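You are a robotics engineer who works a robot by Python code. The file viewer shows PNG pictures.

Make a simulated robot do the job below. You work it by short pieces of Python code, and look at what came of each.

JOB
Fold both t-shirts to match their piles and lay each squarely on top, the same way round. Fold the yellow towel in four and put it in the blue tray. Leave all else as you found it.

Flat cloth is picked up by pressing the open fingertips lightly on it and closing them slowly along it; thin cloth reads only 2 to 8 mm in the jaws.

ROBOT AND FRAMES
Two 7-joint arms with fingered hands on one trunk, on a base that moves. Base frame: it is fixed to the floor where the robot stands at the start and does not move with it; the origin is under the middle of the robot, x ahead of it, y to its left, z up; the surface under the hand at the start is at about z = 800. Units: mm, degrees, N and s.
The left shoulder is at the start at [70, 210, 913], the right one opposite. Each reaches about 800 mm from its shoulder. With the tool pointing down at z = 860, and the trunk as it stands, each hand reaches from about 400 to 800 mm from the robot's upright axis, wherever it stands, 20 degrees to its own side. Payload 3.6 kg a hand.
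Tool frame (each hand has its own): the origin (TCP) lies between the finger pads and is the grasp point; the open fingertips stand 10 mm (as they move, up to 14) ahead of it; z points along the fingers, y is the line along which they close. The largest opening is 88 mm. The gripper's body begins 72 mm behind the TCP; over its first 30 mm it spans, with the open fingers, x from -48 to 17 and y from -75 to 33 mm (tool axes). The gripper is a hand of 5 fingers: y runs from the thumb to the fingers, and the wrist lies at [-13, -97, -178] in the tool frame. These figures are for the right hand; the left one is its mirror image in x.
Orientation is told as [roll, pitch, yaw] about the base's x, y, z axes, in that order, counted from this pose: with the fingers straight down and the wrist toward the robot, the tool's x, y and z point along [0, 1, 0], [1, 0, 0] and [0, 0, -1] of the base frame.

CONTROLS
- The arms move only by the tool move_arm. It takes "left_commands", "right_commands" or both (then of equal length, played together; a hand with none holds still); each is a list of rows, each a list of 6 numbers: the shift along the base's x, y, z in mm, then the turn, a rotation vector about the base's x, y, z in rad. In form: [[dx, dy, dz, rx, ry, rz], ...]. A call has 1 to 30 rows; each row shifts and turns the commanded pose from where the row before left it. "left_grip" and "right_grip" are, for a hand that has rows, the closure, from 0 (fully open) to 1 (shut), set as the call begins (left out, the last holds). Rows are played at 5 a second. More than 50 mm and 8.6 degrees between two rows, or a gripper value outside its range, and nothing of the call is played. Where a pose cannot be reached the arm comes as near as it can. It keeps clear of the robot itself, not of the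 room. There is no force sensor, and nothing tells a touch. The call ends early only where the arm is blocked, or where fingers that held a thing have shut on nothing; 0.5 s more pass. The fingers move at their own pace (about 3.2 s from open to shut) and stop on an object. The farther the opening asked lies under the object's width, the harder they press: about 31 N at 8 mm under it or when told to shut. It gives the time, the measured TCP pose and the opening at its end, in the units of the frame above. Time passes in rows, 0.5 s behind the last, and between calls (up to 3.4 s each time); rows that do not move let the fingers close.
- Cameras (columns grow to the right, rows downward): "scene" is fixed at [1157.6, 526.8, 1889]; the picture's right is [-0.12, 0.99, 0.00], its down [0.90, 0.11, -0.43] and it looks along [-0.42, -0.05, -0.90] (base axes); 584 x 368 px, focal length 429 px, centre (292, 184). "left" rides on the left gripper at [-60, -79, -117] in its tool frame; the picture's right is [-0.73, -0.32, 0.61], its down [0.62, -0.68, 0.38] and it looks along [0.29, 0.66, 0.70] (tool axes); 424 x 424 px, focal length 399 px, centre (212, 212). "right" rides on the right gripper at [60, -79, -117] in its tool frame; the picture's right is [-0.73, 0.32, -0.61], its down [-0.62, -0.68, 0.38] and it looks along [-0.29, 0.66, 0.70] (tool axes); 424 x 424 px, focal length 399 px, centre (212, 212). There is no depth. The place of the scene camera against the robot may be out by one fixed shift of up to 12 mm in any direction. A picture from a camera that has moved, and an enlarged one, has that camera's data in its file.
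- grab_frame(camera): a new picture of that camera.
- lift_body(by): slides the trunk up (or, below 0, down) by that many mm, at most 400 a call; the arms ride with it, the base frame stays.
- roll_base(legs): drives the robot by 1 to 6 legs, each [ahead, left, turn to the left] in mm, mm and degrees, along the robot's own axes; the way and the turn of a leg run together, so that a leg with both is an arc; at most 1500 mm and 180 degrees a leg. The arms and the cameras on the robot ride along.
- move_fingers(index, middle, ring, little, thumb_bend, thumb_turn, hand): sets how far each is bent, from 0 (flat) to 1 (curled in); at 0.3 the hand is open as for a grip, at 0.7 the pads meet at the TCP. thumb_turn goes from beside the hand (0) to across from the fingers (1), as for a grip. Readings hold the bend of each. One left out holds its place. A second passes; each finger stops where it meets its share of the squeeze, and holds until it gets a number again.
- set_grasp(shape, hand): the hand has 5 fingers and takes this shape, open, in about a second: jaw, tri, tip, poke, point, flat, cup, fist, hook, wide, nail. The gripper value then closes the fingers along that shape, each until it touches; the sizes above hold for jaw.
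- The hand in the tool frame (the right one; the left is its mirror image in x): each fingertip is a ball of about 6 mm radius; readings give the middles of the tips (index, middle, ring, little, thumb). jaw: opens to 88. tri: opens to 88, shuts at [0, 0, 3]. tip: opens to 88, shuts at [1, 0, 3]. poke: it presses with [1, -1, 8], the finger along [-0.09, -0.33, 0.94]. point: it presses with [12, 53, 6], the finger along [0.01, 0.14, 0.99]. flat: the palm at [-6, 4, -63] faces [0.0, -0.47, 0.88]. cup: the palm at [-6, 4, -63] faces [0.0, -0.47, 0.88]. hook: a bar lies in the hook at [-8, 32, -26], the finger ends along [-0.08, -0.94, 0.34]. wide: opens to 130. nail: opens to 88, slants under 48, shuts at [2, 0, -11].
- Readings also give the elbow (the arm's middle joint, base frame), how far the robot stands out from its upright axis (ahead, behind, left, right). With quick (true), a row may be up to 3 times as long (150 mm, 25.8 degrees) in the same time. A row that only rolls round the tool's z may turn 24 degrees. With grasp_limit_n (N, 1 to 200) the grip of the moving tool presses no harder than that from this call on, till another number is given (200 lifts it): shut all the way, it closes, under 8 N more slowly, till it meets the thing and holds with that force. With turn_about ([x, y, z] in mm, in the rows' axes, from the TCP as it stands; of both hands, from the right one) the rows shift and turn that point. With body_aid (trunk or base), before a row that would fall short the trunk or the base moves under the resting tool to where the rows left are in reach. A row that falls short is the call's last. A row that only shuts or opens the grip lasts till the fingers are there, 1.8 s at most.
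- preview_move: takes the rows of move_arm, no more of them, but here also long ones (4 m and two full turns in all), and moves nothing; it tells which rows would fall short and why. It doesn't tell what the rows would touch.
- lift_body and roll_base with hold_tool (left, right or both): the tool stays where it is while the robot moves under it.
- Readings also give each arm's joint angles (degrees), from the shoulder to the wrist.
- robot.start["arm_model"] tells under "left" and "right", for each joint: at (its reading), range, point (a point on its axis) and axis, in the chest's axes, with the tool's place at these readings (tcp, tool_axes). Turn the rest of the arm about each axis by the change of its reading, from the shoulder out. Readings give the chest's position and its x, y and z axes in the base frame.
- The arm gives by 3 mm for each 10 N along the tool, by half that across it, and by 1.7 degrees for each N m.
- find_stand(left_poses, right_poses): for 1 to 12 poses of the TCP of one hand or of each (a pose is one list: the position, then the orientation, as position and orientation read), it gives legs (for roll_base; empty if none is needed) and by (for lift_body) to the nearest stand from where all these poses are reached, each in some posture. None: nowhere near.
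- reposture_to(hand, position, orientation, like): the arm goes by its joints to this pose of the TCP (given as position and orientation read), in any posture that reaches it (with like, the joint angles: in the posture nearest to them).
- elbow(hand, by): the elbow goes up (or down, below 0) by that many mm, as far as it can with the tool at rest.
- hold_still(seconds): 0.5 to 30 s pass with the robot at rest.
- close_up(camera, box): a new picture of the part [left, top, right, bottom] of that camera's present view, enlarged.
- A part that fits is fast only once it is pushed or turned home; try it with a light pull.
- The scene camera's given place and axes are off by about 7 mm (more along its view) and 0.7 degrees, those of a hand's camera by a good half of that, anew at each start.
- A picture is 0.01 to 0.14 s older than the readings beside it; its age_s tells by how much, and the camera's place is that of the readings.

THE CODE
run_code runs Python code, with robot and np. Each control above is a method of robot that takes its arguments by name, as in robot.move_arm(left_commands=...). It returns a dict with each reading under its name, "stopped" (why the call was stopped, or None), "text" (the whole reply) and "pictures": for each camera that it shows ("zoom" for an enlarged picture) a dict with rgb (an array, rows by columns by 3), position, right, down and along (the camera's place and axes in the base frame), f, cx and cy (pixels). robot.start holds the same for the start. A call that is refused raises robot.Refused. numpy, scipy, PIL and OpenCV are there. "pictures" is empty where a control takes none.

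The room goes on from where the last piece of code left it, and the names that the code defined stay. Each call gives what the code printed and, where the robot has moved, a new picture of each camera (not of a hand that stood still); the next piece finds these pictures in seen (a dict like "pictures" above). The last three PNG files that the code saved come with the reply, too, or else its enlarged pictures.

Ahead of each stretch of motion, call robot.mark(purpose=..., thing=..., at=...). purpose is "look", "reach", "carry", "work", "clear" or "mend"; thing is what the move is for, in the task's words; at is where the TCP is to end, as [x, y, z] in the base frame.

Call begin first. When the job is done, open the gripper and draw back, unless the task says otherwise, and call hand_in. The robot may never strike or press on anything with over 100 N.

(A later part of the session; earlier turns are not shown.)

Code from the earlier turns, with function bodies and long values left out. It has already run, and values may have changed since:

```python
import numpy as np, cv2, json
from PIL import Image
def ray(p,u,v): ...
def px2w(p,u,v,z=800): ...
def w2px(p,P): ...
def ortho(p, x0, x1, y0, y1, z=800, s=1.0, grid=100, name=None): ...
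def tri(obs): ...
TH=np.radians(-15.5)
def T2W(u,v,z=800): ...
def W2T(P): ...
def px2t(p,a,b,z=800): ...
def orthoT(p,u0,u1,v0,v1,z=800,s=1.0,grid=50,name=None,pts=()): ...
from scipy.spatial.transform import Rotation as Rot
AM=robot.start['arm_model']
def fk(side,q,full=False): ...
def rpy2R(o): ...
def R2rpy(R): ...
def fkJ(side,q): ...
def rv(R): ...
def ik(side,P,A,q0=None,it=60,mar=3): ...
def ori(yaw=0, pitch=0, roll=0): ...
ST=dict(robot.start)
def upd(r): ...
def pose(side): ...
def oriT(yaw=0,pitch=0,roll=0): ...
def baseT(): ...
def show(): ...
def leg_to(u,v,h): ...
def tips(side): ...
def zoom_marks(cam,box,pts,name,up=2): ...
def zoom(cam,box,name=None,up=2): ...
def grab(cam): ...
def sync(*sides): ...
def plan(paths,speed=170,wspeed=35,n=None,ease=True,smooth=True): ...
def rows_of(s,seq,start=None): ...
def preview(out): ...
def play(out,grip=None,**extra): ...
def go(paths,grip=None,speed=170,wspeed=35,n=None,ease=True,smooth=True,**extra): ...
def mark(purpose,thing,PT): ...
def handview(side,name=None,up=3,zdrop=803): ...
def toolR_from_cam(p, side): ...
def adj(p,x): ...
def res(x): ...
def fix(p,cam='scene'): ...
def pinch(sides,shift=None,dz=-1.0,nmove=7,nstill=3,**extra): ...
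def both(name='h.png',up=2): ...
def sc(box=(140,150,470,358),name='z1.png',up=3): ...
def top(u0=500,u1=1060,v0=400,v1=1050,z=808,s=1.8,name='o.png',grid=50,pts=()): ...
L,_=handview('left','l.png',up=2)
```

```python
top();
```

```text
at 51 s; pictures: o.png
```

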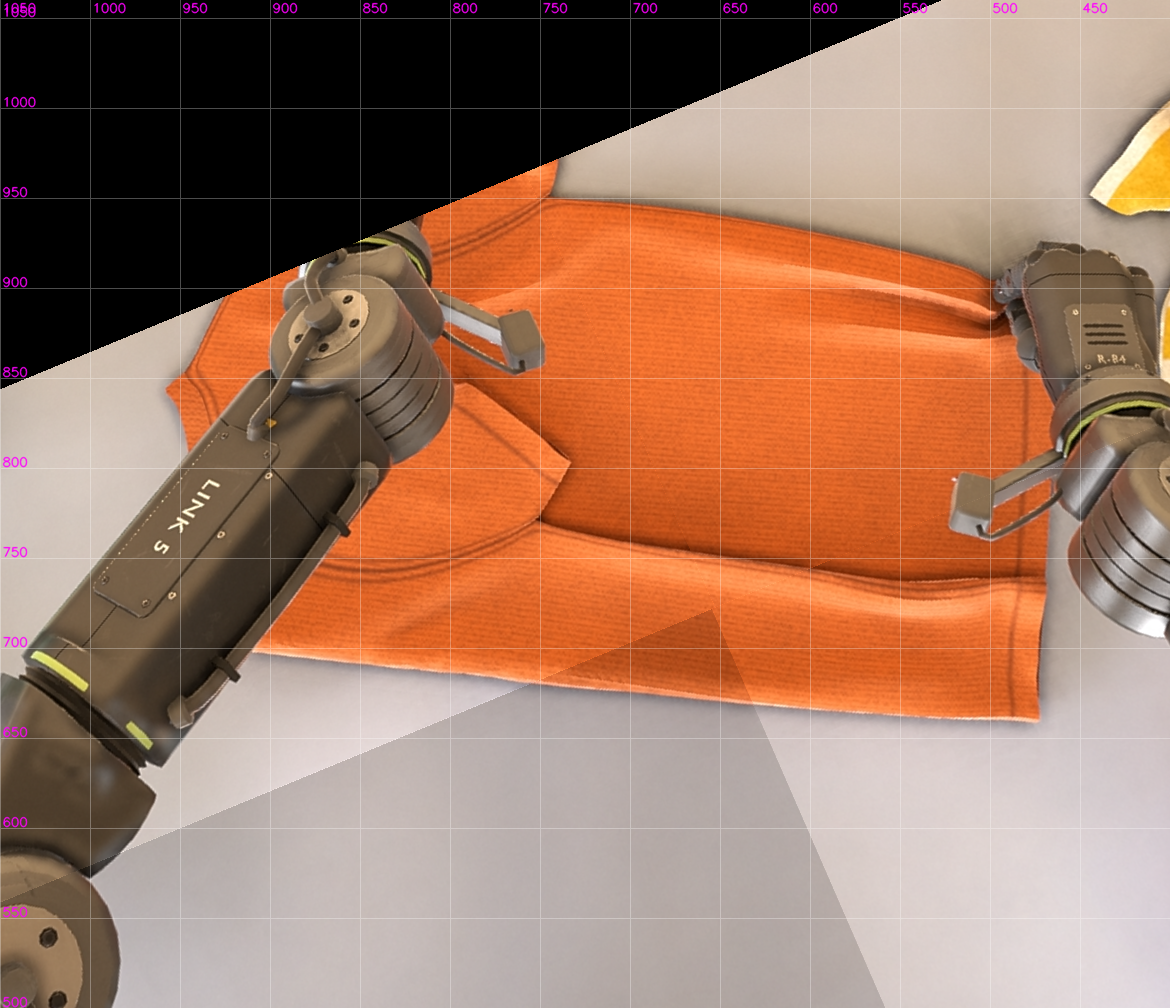

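```python
mark('work','orange t-shirt',(790,848,835))
out=plan({'left':[((955,834,865),oriT(0,6)),((890,840,905),oriT(0,15)),((830,845,885),oriT(0,24)),((792,848,838),oriT(0,30))],
      'right':[((882,487,832),oriT(0,5)),((860,489,850),oriT(0,14)),((835,491,845),oriT(0,23)),((815,492,830),oriT(0,30))]},speed=120)
pv=preview(out)
if 'every row is in reach' in pv['text']:
    r=play(out); show(); top(); both()
```

```text
every row is in reach
left fingertips at the last pose, as now bent (base frame): [[1000.0, 599.0, 841.0], [1000.0, 612.0, 840.0], [1001.0, 626.0, 840.0], [1001.0, 639.0, 850.0], [990.0, 604.0, 839.0]]
right fingertips at the last pose, as now bent (base frame): [[923.0, 261.0, 828.0], [918.0, 246.0, 827.0], [909.0, 235.0, 828.0], [902.0, 223.0, 839.0], [913.0, 257.0, 824.0]]
err {'left': array([ 0.5, -0.3, -0.4]), 'right': array([ 0.2,  0.7, -0.2])} open [7.2, 0.0]
left T [792.5 847.7 837.6] rpyT [ -0.2 -29.7  -0.2] open 7.2 q [92, 54, -124, 132, -3, -75, 110]
right T [815.2 492.7 829.8] rpyT [  0.2 -29.9  -0.3] open 0.0 q [90, 54, -122, 127, -4, -70, 110]
base [287.  677.9  -0.2] chest z 1081.8 t 54.5
at 59 s; pictures: scene, right, left, o.png, h.png
```

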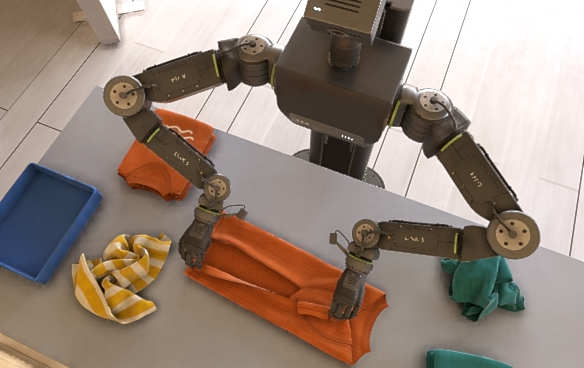

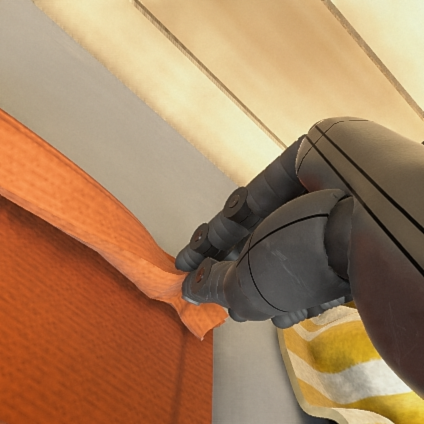

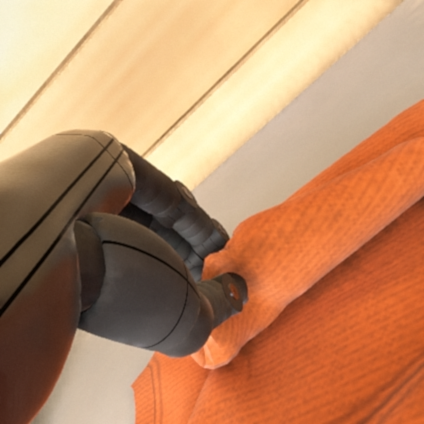

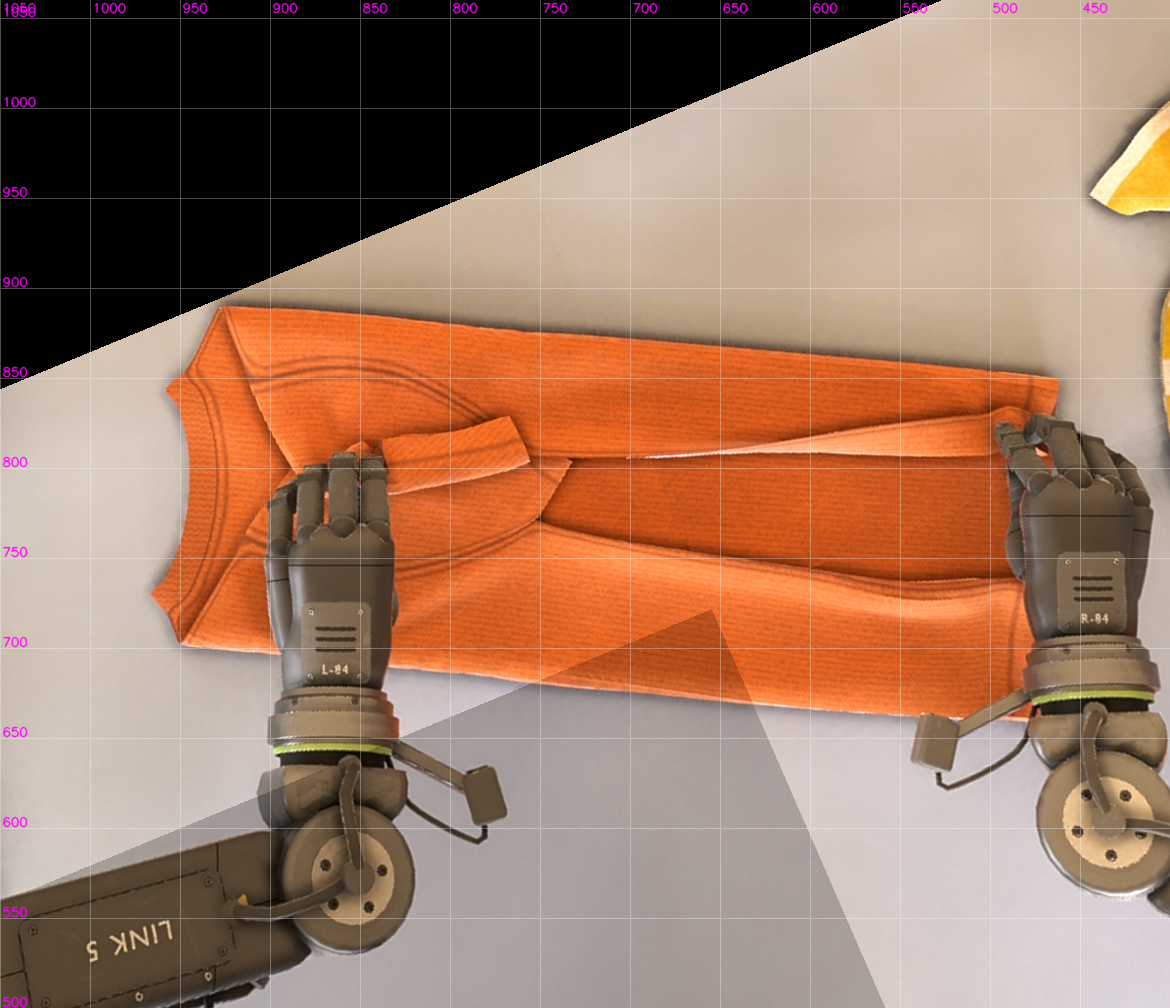

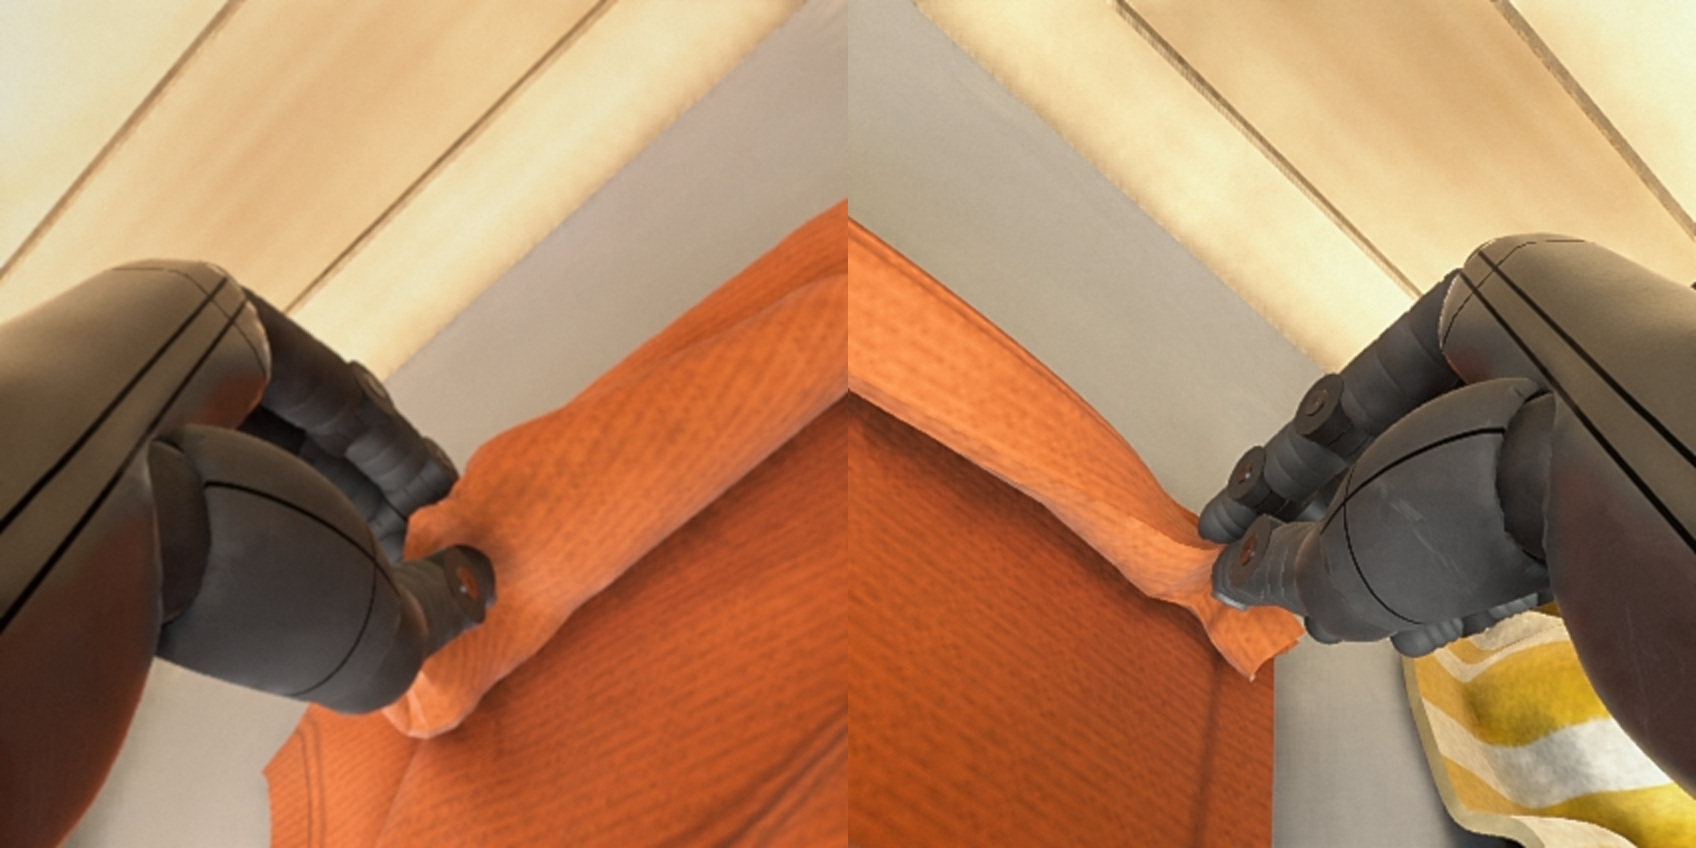

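```python
mark('clear','orange t-shirt',(705,856,870))
r=go({'left':[((800,848,840),oriT(0,10)),((805,848,833),oriT(0,-10))],'right':[((815,492,834),oriT(0,10)),((818,492,828),oriT(0,-10))]},grip={'left':0.55,'right':0.55},n=9)
top(name='o1.png')
out=plan({'left':[((785,850,831),oriT(0,-12)),((715,856,831),oriT(0,-12)),((700,857,870),oriT(0,-12))],'right':[((803,493,826),oriT(0,-12)),((762,496,826),oriT(0,-12)),((745,497,870),oriT(0,-12))]},speed=70)
pv=preview(out)
```

```text
err {'left': array([ 0.9,  0. , -0.7]), 'right': array([0.6, 0.5, 0.5])} open [39.6, 38.2]
every row is in reach
left fingertips at the last pose, as now bent (base frame): [[927.0, 627.0, 860.0], [931.0, 642.0, 861.0], [935.0, 654.0, 864.0], [942.0, 665.0, 875.0], [878.0, 646.0, 873.0]]
right fingertips at the last pose, as now bent (base frame): [[876.0, 278.0, 861.0], [872.0, 265.0, 862.0], [869.0, 251.0, 864.0], [869.0, 237.0, 874.0], [825.0, 287.0, 873.0]]
at 62 s; pictures: scene, right, left, o1.png
```

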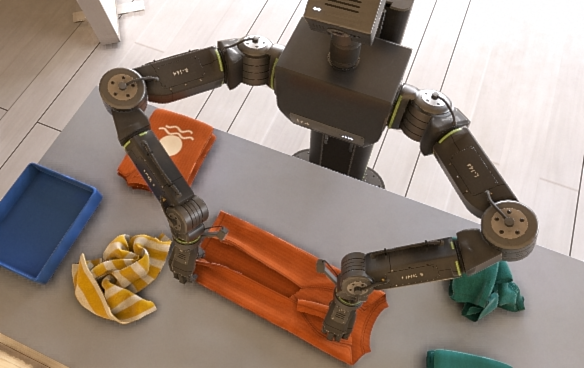

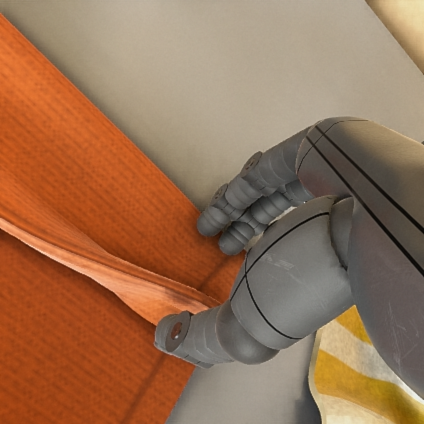

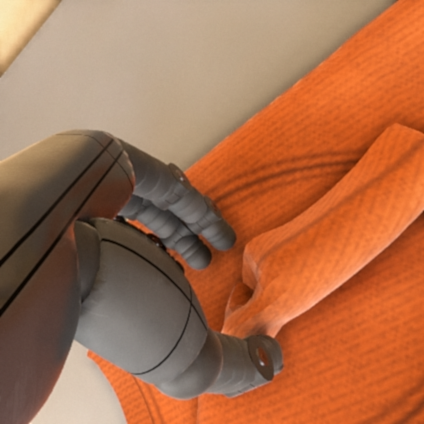

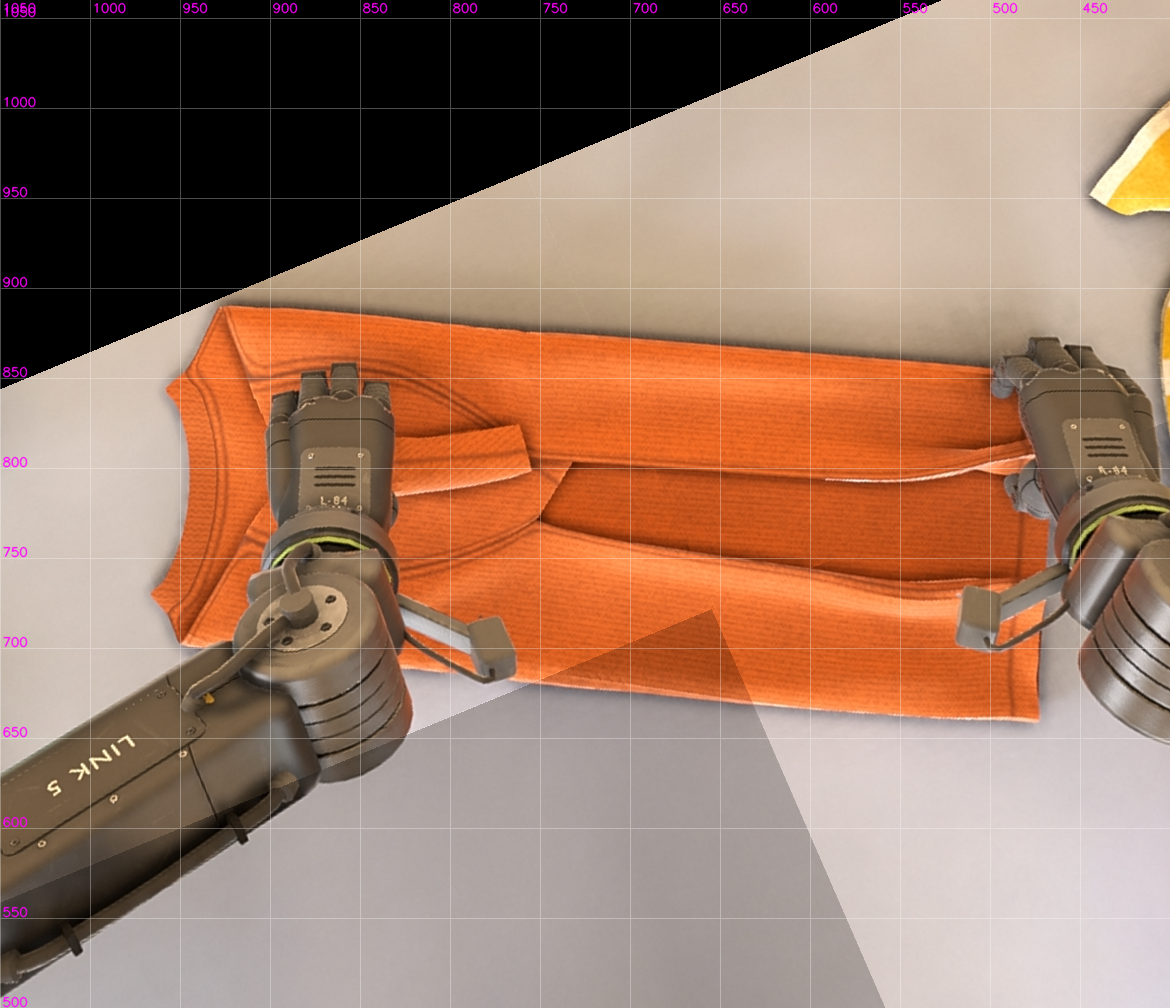

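```python
mark('work','orange t-shirt',(700,836,870))
out=plan({'left':[((795,832,830),oriT(0,-12)),((715,836,830),oriT(0,-12)),((700,837,870),oriT(0,-12))],'right':[((808,493,826),oriT(0,-12)),((760,496,826),oriT(0,-12)),((745,497,870),oriT(0,-12))]},speed=70)
r=play(out); show(); top();
```

```text
err {'left': array([ 1. ,  0.6, -0.3]), 'right': array([-0.1,  0.2, -0.6])} open [39.6, 38.2]
left T [701.  837.6 869.7] rpyT [-0.1 12.1 -0.1] open 39.6 q [113, 53, -120, 134, 66, -69, 86]
right T [744.9 497.2 869.4] rpyT [-0.  11.9  0.1] open 38.2 q [112, 53, -120, 125, 69, -65, 78]
base [287.  677.9  -0.2] chest z 1083.9 t 64.6
at 65 s; pictures: scene, right, left, o.png
```

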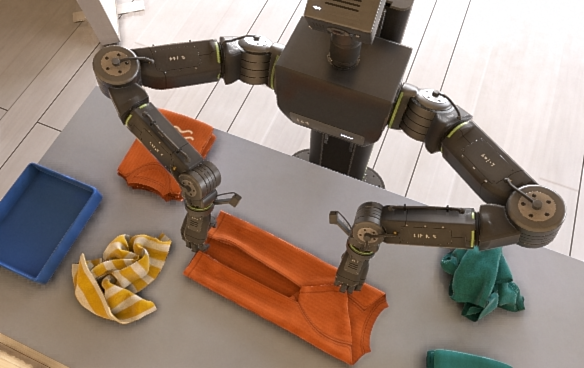

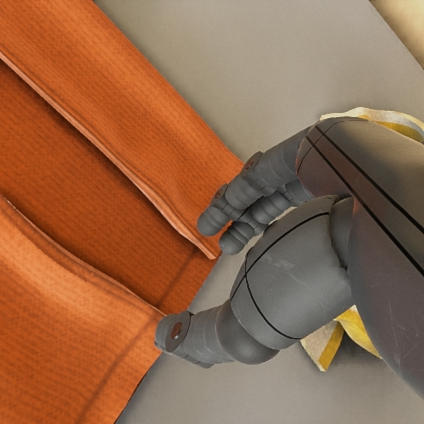

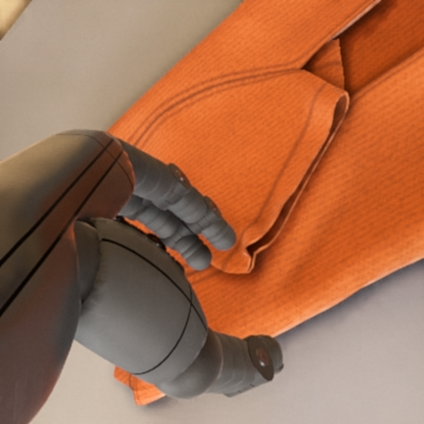

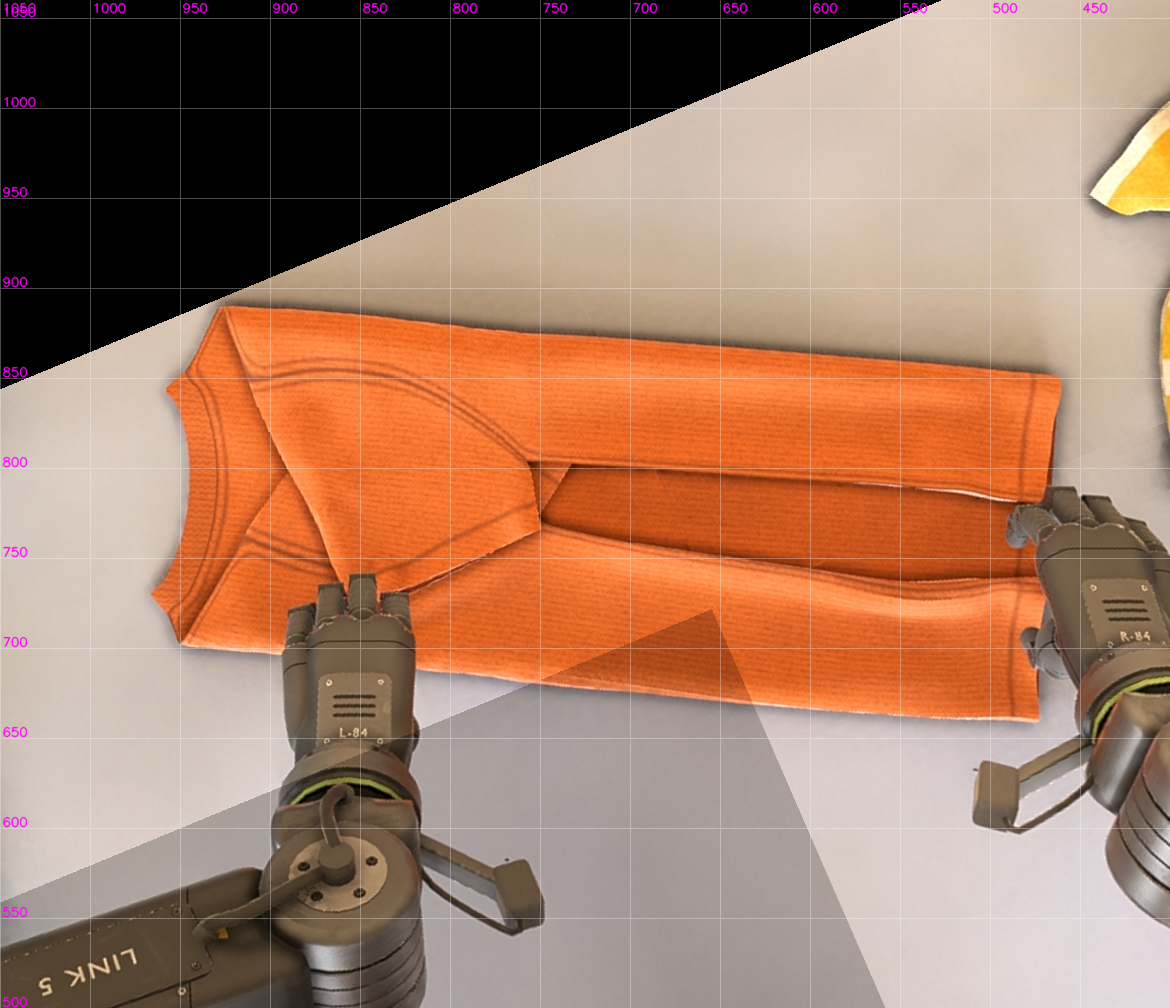

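```python
def to_chest(stand,PT,R):
    u,v,h,zc=stand; Rb=Rot.from_euler('z',TH+np.radians(h)).as_matrix()
    o=T2W(u,v,zc)+Rb@np.array([4,0,0])
    return Rb.T@(T2W(*PT)-o),Rb.T@R
def stand_score(stand,seqs,verbose=False):
    worst=1e9
    for s,seq in seqs.items():
        q=np.array({'left':[105,42,-122,105,55,-55,80],'right':[105,42,-122,105,55,-55,80]}[s],float)
        lo,hi=np.array(AM[s]['range']).T
        for PT,R in seq:
            P,A=to_chest(stand,PT,R); q,e=ik(s,P,A,q,it=40)
            if e>2: 
                if verbose: print(s,PT,'FAIL',e)
                return -e
            m=min(q[3]-25,144-q[3],(81-abs(q[5]))*1.0+8)
            if verbose: print(s,PT,q.round(),round(m))
            worst=min(worst,m)
    return worst
def search(seqs,us,vs,hs,zs=(1082,),topn=8):
    res=[(stand_score((u,v,h,z),seqs),u,v,h,z) for u in us for v in vs for h in hs for z in zs]
    res.sort(reverse=True)
    for r in res[:topn]: print(np.round(r,1))
    return res
YL,YR=-112,-77
seqs={'left':[((861,906,810),oriT(YL)),((843,705,975),oriT(YL)),((824,512,835),oriT(YL)),((815,450,835),oriT(YL)),((820,490,812),oriT(YL))],
      'right':[((723,923,810),oriT(YR)),((706,720,975),oriT(YR)),((690,533,835),oriT(YR)),((690,460,835),oriT(YR)),((688,495,812),oriT(YR))]}
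res=search(seqs,(220,260,300,340),range(700,1101,50),(-20,-30,-40,-50,-60))
```

```text
[  -2.2  220.  1050.   -20.  1082. ]
[  -4.6  220.   850.   -60.  1082. ]
[  -7.  220.  900.  -20. 1082.]
[  -7.3  260.   800.   -20.  1082. ]
[  -7.4  220.   700.   -40.  1082. ]
[  -7.4  260.   750.   -20.  1082. ]
[  -7.5  220.   750.   -50.  1082. ]
[  -7.7  300.   950.   -40.  1082. ]
at 65 s; pictures: none, as the robot has not moved
```

```python
D=250
seqs={'left':[((861,906,810),oriT(YL)),((853,825,950),oriT(YL)),((824,512+D,835),oriT(YL)),((815,450+D,835),oriT(YL)),((820,490+D,812),oriT(YL))],
      'right':[((723,923,810),oriT(YR)),((715,838,950),oriT(YR)),((690,533+D,835),oriT(YR)),((690,460+D,835),oriT(YR)),((688,495+D,812),oriT(YR))]}
res=search(seqs,(260,290,320,340),range(850,1201,50),(-10,-20,-30,-40,-50))
stand_score((res[0][1],res[0][2],res[0][3],1082),seqs,True)
```

```text
[  11.  340. 1100.  -30. 1082.]
[  11.  340. 1050.  -20. 1082.]
[   9.9  340.  1150.   -40.  1082. ]
[   6.8  340.  1200.   -50.  1082. ]
[  -2.  340.  950.  -10. 1082.]
[  -2.3  320.  1050.   -10.  1082. ]
[  -3.2  290.   950.   -10.  1082. ]
[  -3.3  340.  1000.   -20.  1082. ]
left (861, 906, 810) [ 84.  38. -99.  83. 114. -49. -49.] 40
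left (853, 825, 950) [ 97.  24. -94.  72. 120. -62. -40.] 27
left (824, 762, 835) [ 86.  12. -97.  61. 115. -51. -43.] 36
left (815, 700, 835) [ 84.  -5. -95.  36. 118. -57. -51.] 11
left (820, 740, 812) [ 83.   6. -97.  53. 116. -51. -47.] 28
right (723, 923, 810) [ 114.  -13. -128.  101.   91.  -78.  155.] 11
right (715, 838, 950) [ 134.    4. -126.  110.  100.  -78.  137.] 11
right (690, 783, 835) [ 124.    6. -140.  116.   82.  -67.  150.] 22
right (690, 710, 835) [ 123.   17. -144.  114.   75.  -66.  141.] 23
right (688, 745, 812) [ 119.   12. -142.  115.   75.  -68.  148.] 21
at 65 s; pictures: none, as the robot has not moved
```

```python
YL,YR=-72,62
seqs={'left':[((724,923,810),oriT(YL)),((707,720,975),oriT(YL)),((691,533,835),oriT(YL)),((686,455,835),oriT(YL))],
      'right':[((857,906,810),oriT(YR)),((840,705,975),oriT(YR)),((824,512,835),oriT(YR)),((819,445,835),oriT(YR))]}
res=search(seqs,(200,230,260,287),range(600,851,40),(-10,0,10,20))
stand_score((res[0][1],res[0][2],res[0][3],1082),seqs,True)
print(stand_score((287,678,0,1082),seqs,True))
seqs2={'left':[((820,490,812),oriT(-108)),((820,600,1050),oriT(-108))],'right':[((688,495,812),oriT(-72)),((688,600,1050),oriT(-72))]}
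res=search(seqs2,(220,260,300,340),range(600,1001,50),(-20,-30,-40,-50,-60))
```

```text
[  32.2  287.   680.    10.  1082. ]
[  29.5  287.   640.    20.  1082. ]
[  27.3  287.   600.    20.  1082. ]
[  27.2  287.   760.     0.  1082. ]
[  25.6  287.   720.     0.  1082. ]
[  25.5  260.   760.     0.  1082. ]
[  23.  260.  680.   10. 1082.]
[  20.8  287.   640.    10.  1082. ]
left (724, 923, 810) [ 109.   50. -133.  104.  134.  -33.  -61.] 40
left (707, 720, 975) [ 132.   23. -126.  112.  140.  -29.  -25.] 32
left (691, 533, 835) [ 123.  -20. -133.   94.  139.   -5.   -7.] 50
left (686, 455, 835) [  99.  -20. -112.   80.   90.  -32.   23.] 55
right (857, 906, 810) [  91.   -1. -113.   59.   97.  -34.    9.] 34
right (840, 705, 975) [ 115.   38. -111.   98.  106.  -46.    4.] 43
right (824, 512, 835) [ 103.   68. -119.  106.  105.  -37.  -24.] 38
right (819, 445, 835) [ 103.   77. -118.  103.  113.  -43.  -39.] 41
left (724, 923, 810) [ 118.   66. -144.  112.  126.  -33.  -57.] 32
left (707, 720, 975) [ 137.   36. -132.  121.  129.  -29.  -14.] 23
left (691, 533, 835) [ 129.  -16. -143.  104.  127.    6.   13.] 40
left (686, 455, 835) [ 120.  -20. -132.   90.   98.   -9.   40.] 54
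right (857, 906, 810) [  84.  -20. -106.   36.  105.  -41.  -10.] 11
right (840, 705, 975) [ 109.   23. -104.   87.  109.  -48.   -2.] 41
right (824, 512, 835) [  95.   52. -110.   97.  108.  -39.  -27.] 47
right (819, 445, 835) [  94.   60. -108.   95.  114.  -44.  -39.] 45
10.908036259284188
[  11.  340. 1000.  -60. 1082.]
[  11.  340.  950.  -50. 1082.]
[  11.  340.  950.  -60. 1082.]
[  11.  340.  900.  -40. 1082.]
[  11.  340.  900.  -50. 1082.]
[  11.  340.  900.  -60. 1082.]
[  11.  340.  850.  -30. 1082.]
[  11.  340.  850.  -40. 1082.]
at 65 s; pictures: none, as the robot has not moved
```

```python
mark('reach','orange t-shirt',(724,923,835))
r=upd(robot.roll_base(legs=[leg_to(287,745,3)])); sync(); show()
YL,YR=-72,62
out=plan({'left':[((712,922,880),oriT(-45)),((724,923,838),oriT(YL))],'right':[((830,780,880),oriT(38)),((857,906,838),oriT(YR))]},speed=200,wspeed=38)
pv=preview(out)
if 'every row is in reach' in pv['text']:
    r=play(out,grip={'left':0.52,'right':0.52}); show()
    _,a=handview('left',up=2,zdrop=807); _,b=handview('right',up=2,zdrop=807); Image.fromarray(np.hstack([a,b])).save('h.png')
```

```text
left T [690.8 925.9 869.6] rpyT [-0.1 12.1  3. ] open 39.6 q [113, 53, -120, 135, 66, -69, 86]
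right T [753.4 588.7 869.8] rpyT [ 0.  11.9  3.1] open 38.2 q [112, 53, -120, 125, 69, -65, 78]
base [287.3 746.3   2.8] chest z 1083.9 t 66.3
every row is in reach
left fingertips at the last pose, as now bent (base frame): [[940.0, 670.0, 834.0], [955.0, 671.0, 835.0], [968.0, 671.0, 838.0], [981.0, 670.0, 849.0], [943.0, 723.0, 836.0]]
right fingertips at the last pose, as now bent (base frame): [[1082.0, 667.0, 834.0], [1092.0, 657.0, 835.0], [1102.0, 647.0, 838.0], [1113.0, 640.0, 848.0], [1049.0, 625.0, 835.0]]
err {'left': array([-0.4,  0.3, -0.2]), 'right': array([-0.2,  0.8, -0.2])} open [41.0, 41.4]
left T [723.6 923.3 837.8] rpyT [ -0.2  -0.2 -72.2] open 41.0 q [103, 60, -119, 116, 109, -38, -33]
right T [856.8 906.8 837.8] rpyT [ 0.   0.3 62.1] open 41.4 q [91, 2, -105, 66, 94, -40, 5]
base [287.3 746.3   2.8] chest z 1084.2 t 70.1
at 70 s; pictures: scene, right, left, h.png
```

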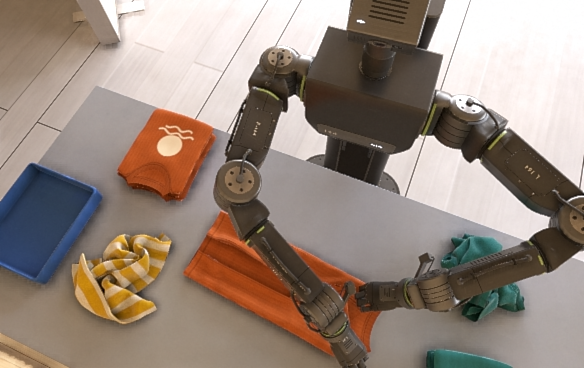

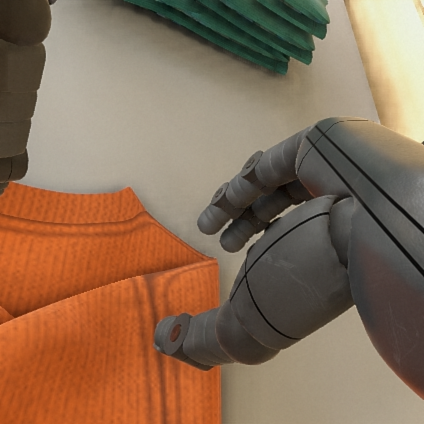

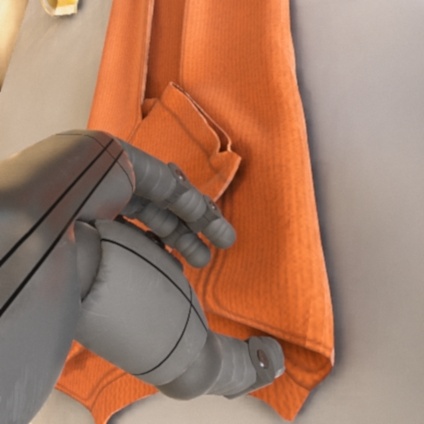

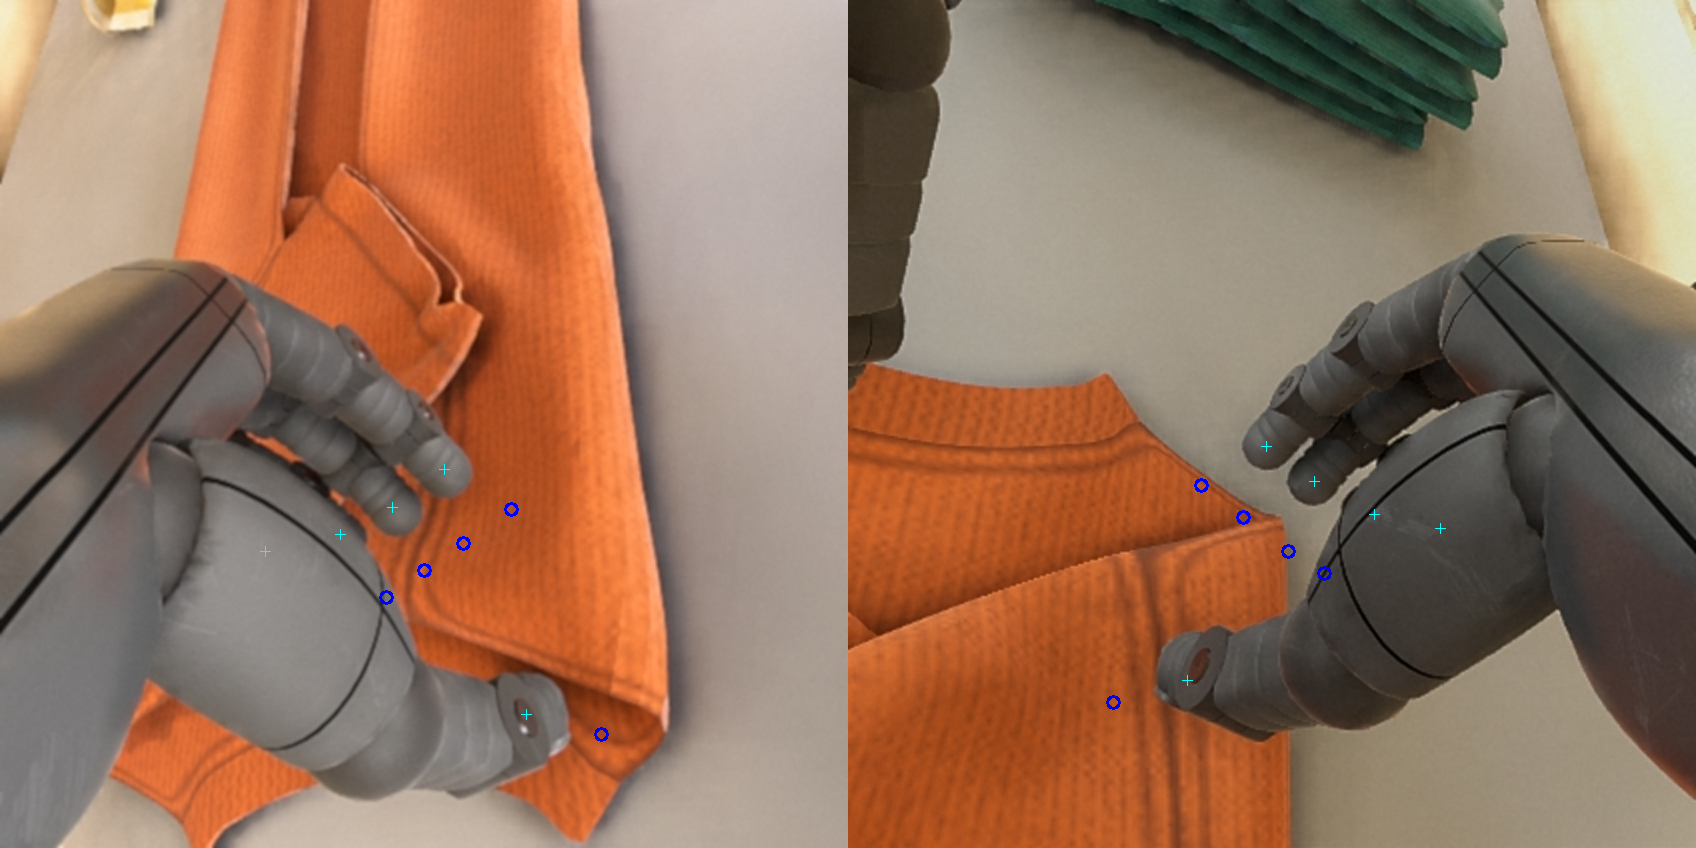

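```python
mark('reach','orange t-shirt',(724,925,809))
r=go({'left':[((724,925,818),oriT(YL,2)),((724,925,809),oriT(YL,2))],'right':[((857,906,818),oriT(YR,1)),((857,906,808.5),oriT(YR,1))]},speed=45)
print(W2T(tips('left')).round(1),W2T(tips('right')).round(1))
mark('work','orange t-shirt',(728,912,808))
r=pinch(['left','right'],{'left':14,'right':-14},dz=-1,nmove=8,nstill=3,grasp_limit_n=22); show()
print(ST['left_fingertips'],ST['right_fingertips']); both()
```

```text
err {'left': array([-0.7,  0.1,  2.5]), 'right': array([-0.7,  0.2,  3.9])} open [41.2, 41.4]
[[726.9 897.8 809.1]
 [741.5 901.9 809.3]
 [754.  905.1 812.7]
 [766.5 908.8 823.5]
 [714.7 951.9 808. ]] [[864.6 932.5 808.6]
 [876.9 926.3 809.6]
 [890.5 919.6 813.3]
 [901.9 915.2 822.2]
 [844.9 881.3 809.7]]
err {'left': array([-0.6, -0.3,  3.8]), 'right': array([-0.4,  0. ,  4.8])} open [0.0, 0.0]
left T [727.7 911.4 811.8] rpyT [ -0.1  -2.4 -72.2] open 0.0 q [100, 57, -120, 113, 109, -32, -36]
right T [850.  893.7 812.3] rpyT [ 0.1 -0.9 62. ] open 0.0 q [88, 5, -106, 69, 90, -36, 8]
base [287.3 746.3   2.8] chest z 1082.4 t 74.0
[[-1.1, 9.4, 3.3], [9.0, 7.8, 3.5], [24.2, 2.0, 0.3], [35.6, 3.3, -10.2], [2.0, -3.1, 2.8]] [[5.1, 2.5, 3.2], [-6.4, 2.0, 2.9], [-22.9, -1.4, 1.0], [-35.1, 0.0, -9.1], [-0.2, -11.5, 2.9]]
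at 74 s; pictures: scene, right, left, h.png
```

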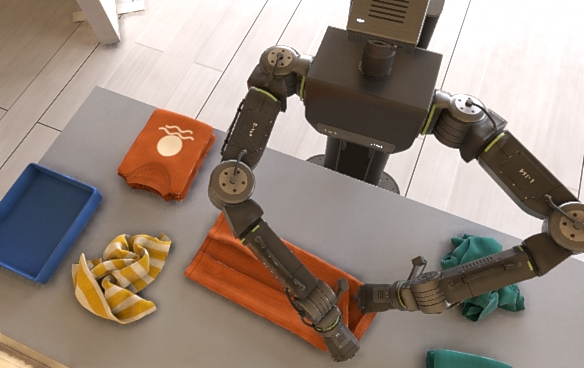

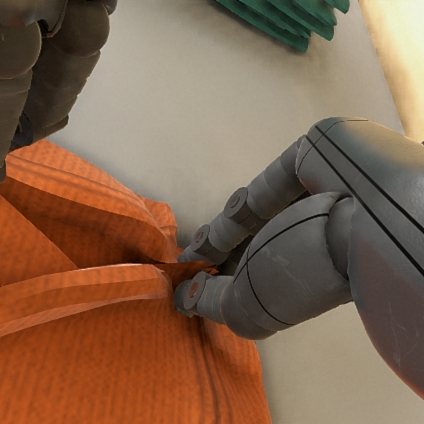

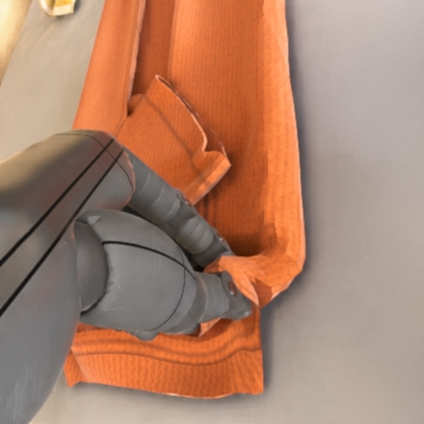

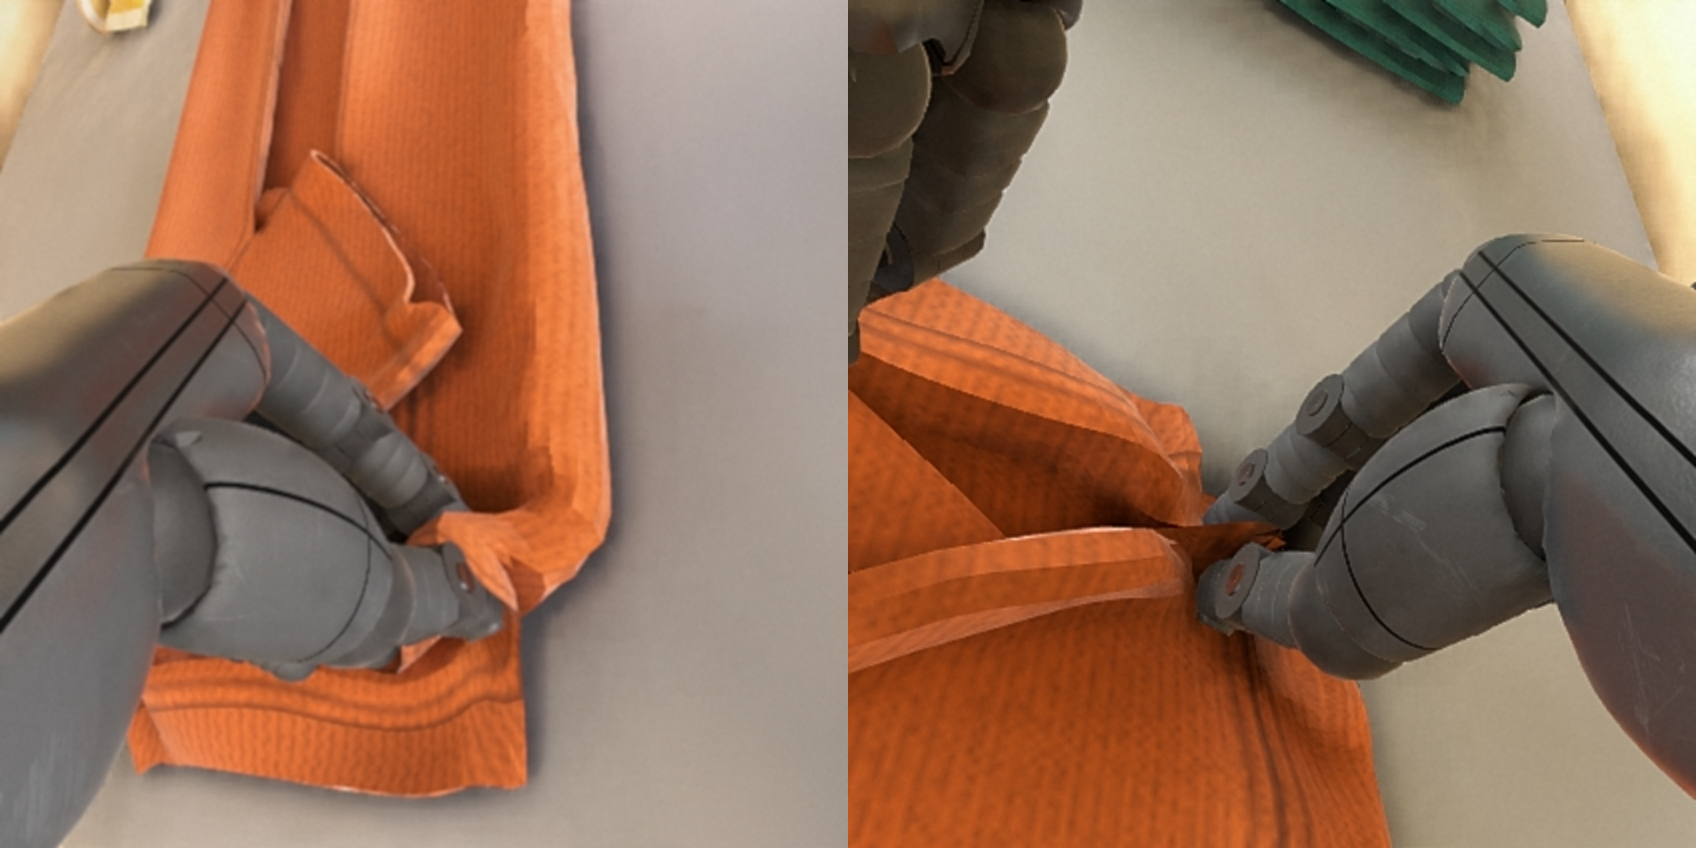

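```python
mark('work','orange t-shirt',(694,545,840))
out=plan({'left':[((725,885,865),oriT(YL)),((719,810,940),oriT(YL)),((710,705,975),oriT(YL))],'right':[((850,868,865),oriT(YR)),((846,794,940),oriT(YR)),((838,689,975),oriT(YR))]},speed=130)
pv=preview(out)
if 'every row is in reach' in pv['text']:
    r=play(out); show(); sc(); both()
```

```text
every row is in reach
left fingertips at the last pose, as now bent (base frame): [[872.0, 481.0, 972.0], [882.0, 483.0, 972.0], [897.0, 489.0, 975.0], [909.0, 489.0, 985.0], [873.0, 493.0, 972.0]]
right fingertips at the last pose, as now bent (base frame): [[989.0, 444.0, 972.0], [997.0, 438.0, 972.0], [1008.0, 424.0, 974.0], [1018.0, 415.0, 985.0], [984.0, 432.0, 973.0]]
err {'left': array([0.4, 0.5, 0.7]), 'right': array([-0.5,  0.2, -0.4])} open [0.0, 0.0]
left T [710.4 705.5 975.7] rpyT [  0.1  -0.2 -72.2] open 0.0 q [121, 24, -111, 112, 109, -37, 7]
right T [837.5 689.2 974.6] rpyT [-0.1 -0.1 62. ] open 0.0 q [105, 42, -98, 97, 104, -54, -5]
base [287.3 746.3   2.8] chest z 1084.3 t 78.3
at 80 s; pictures: scene, right, left, z1.png, h.png
```

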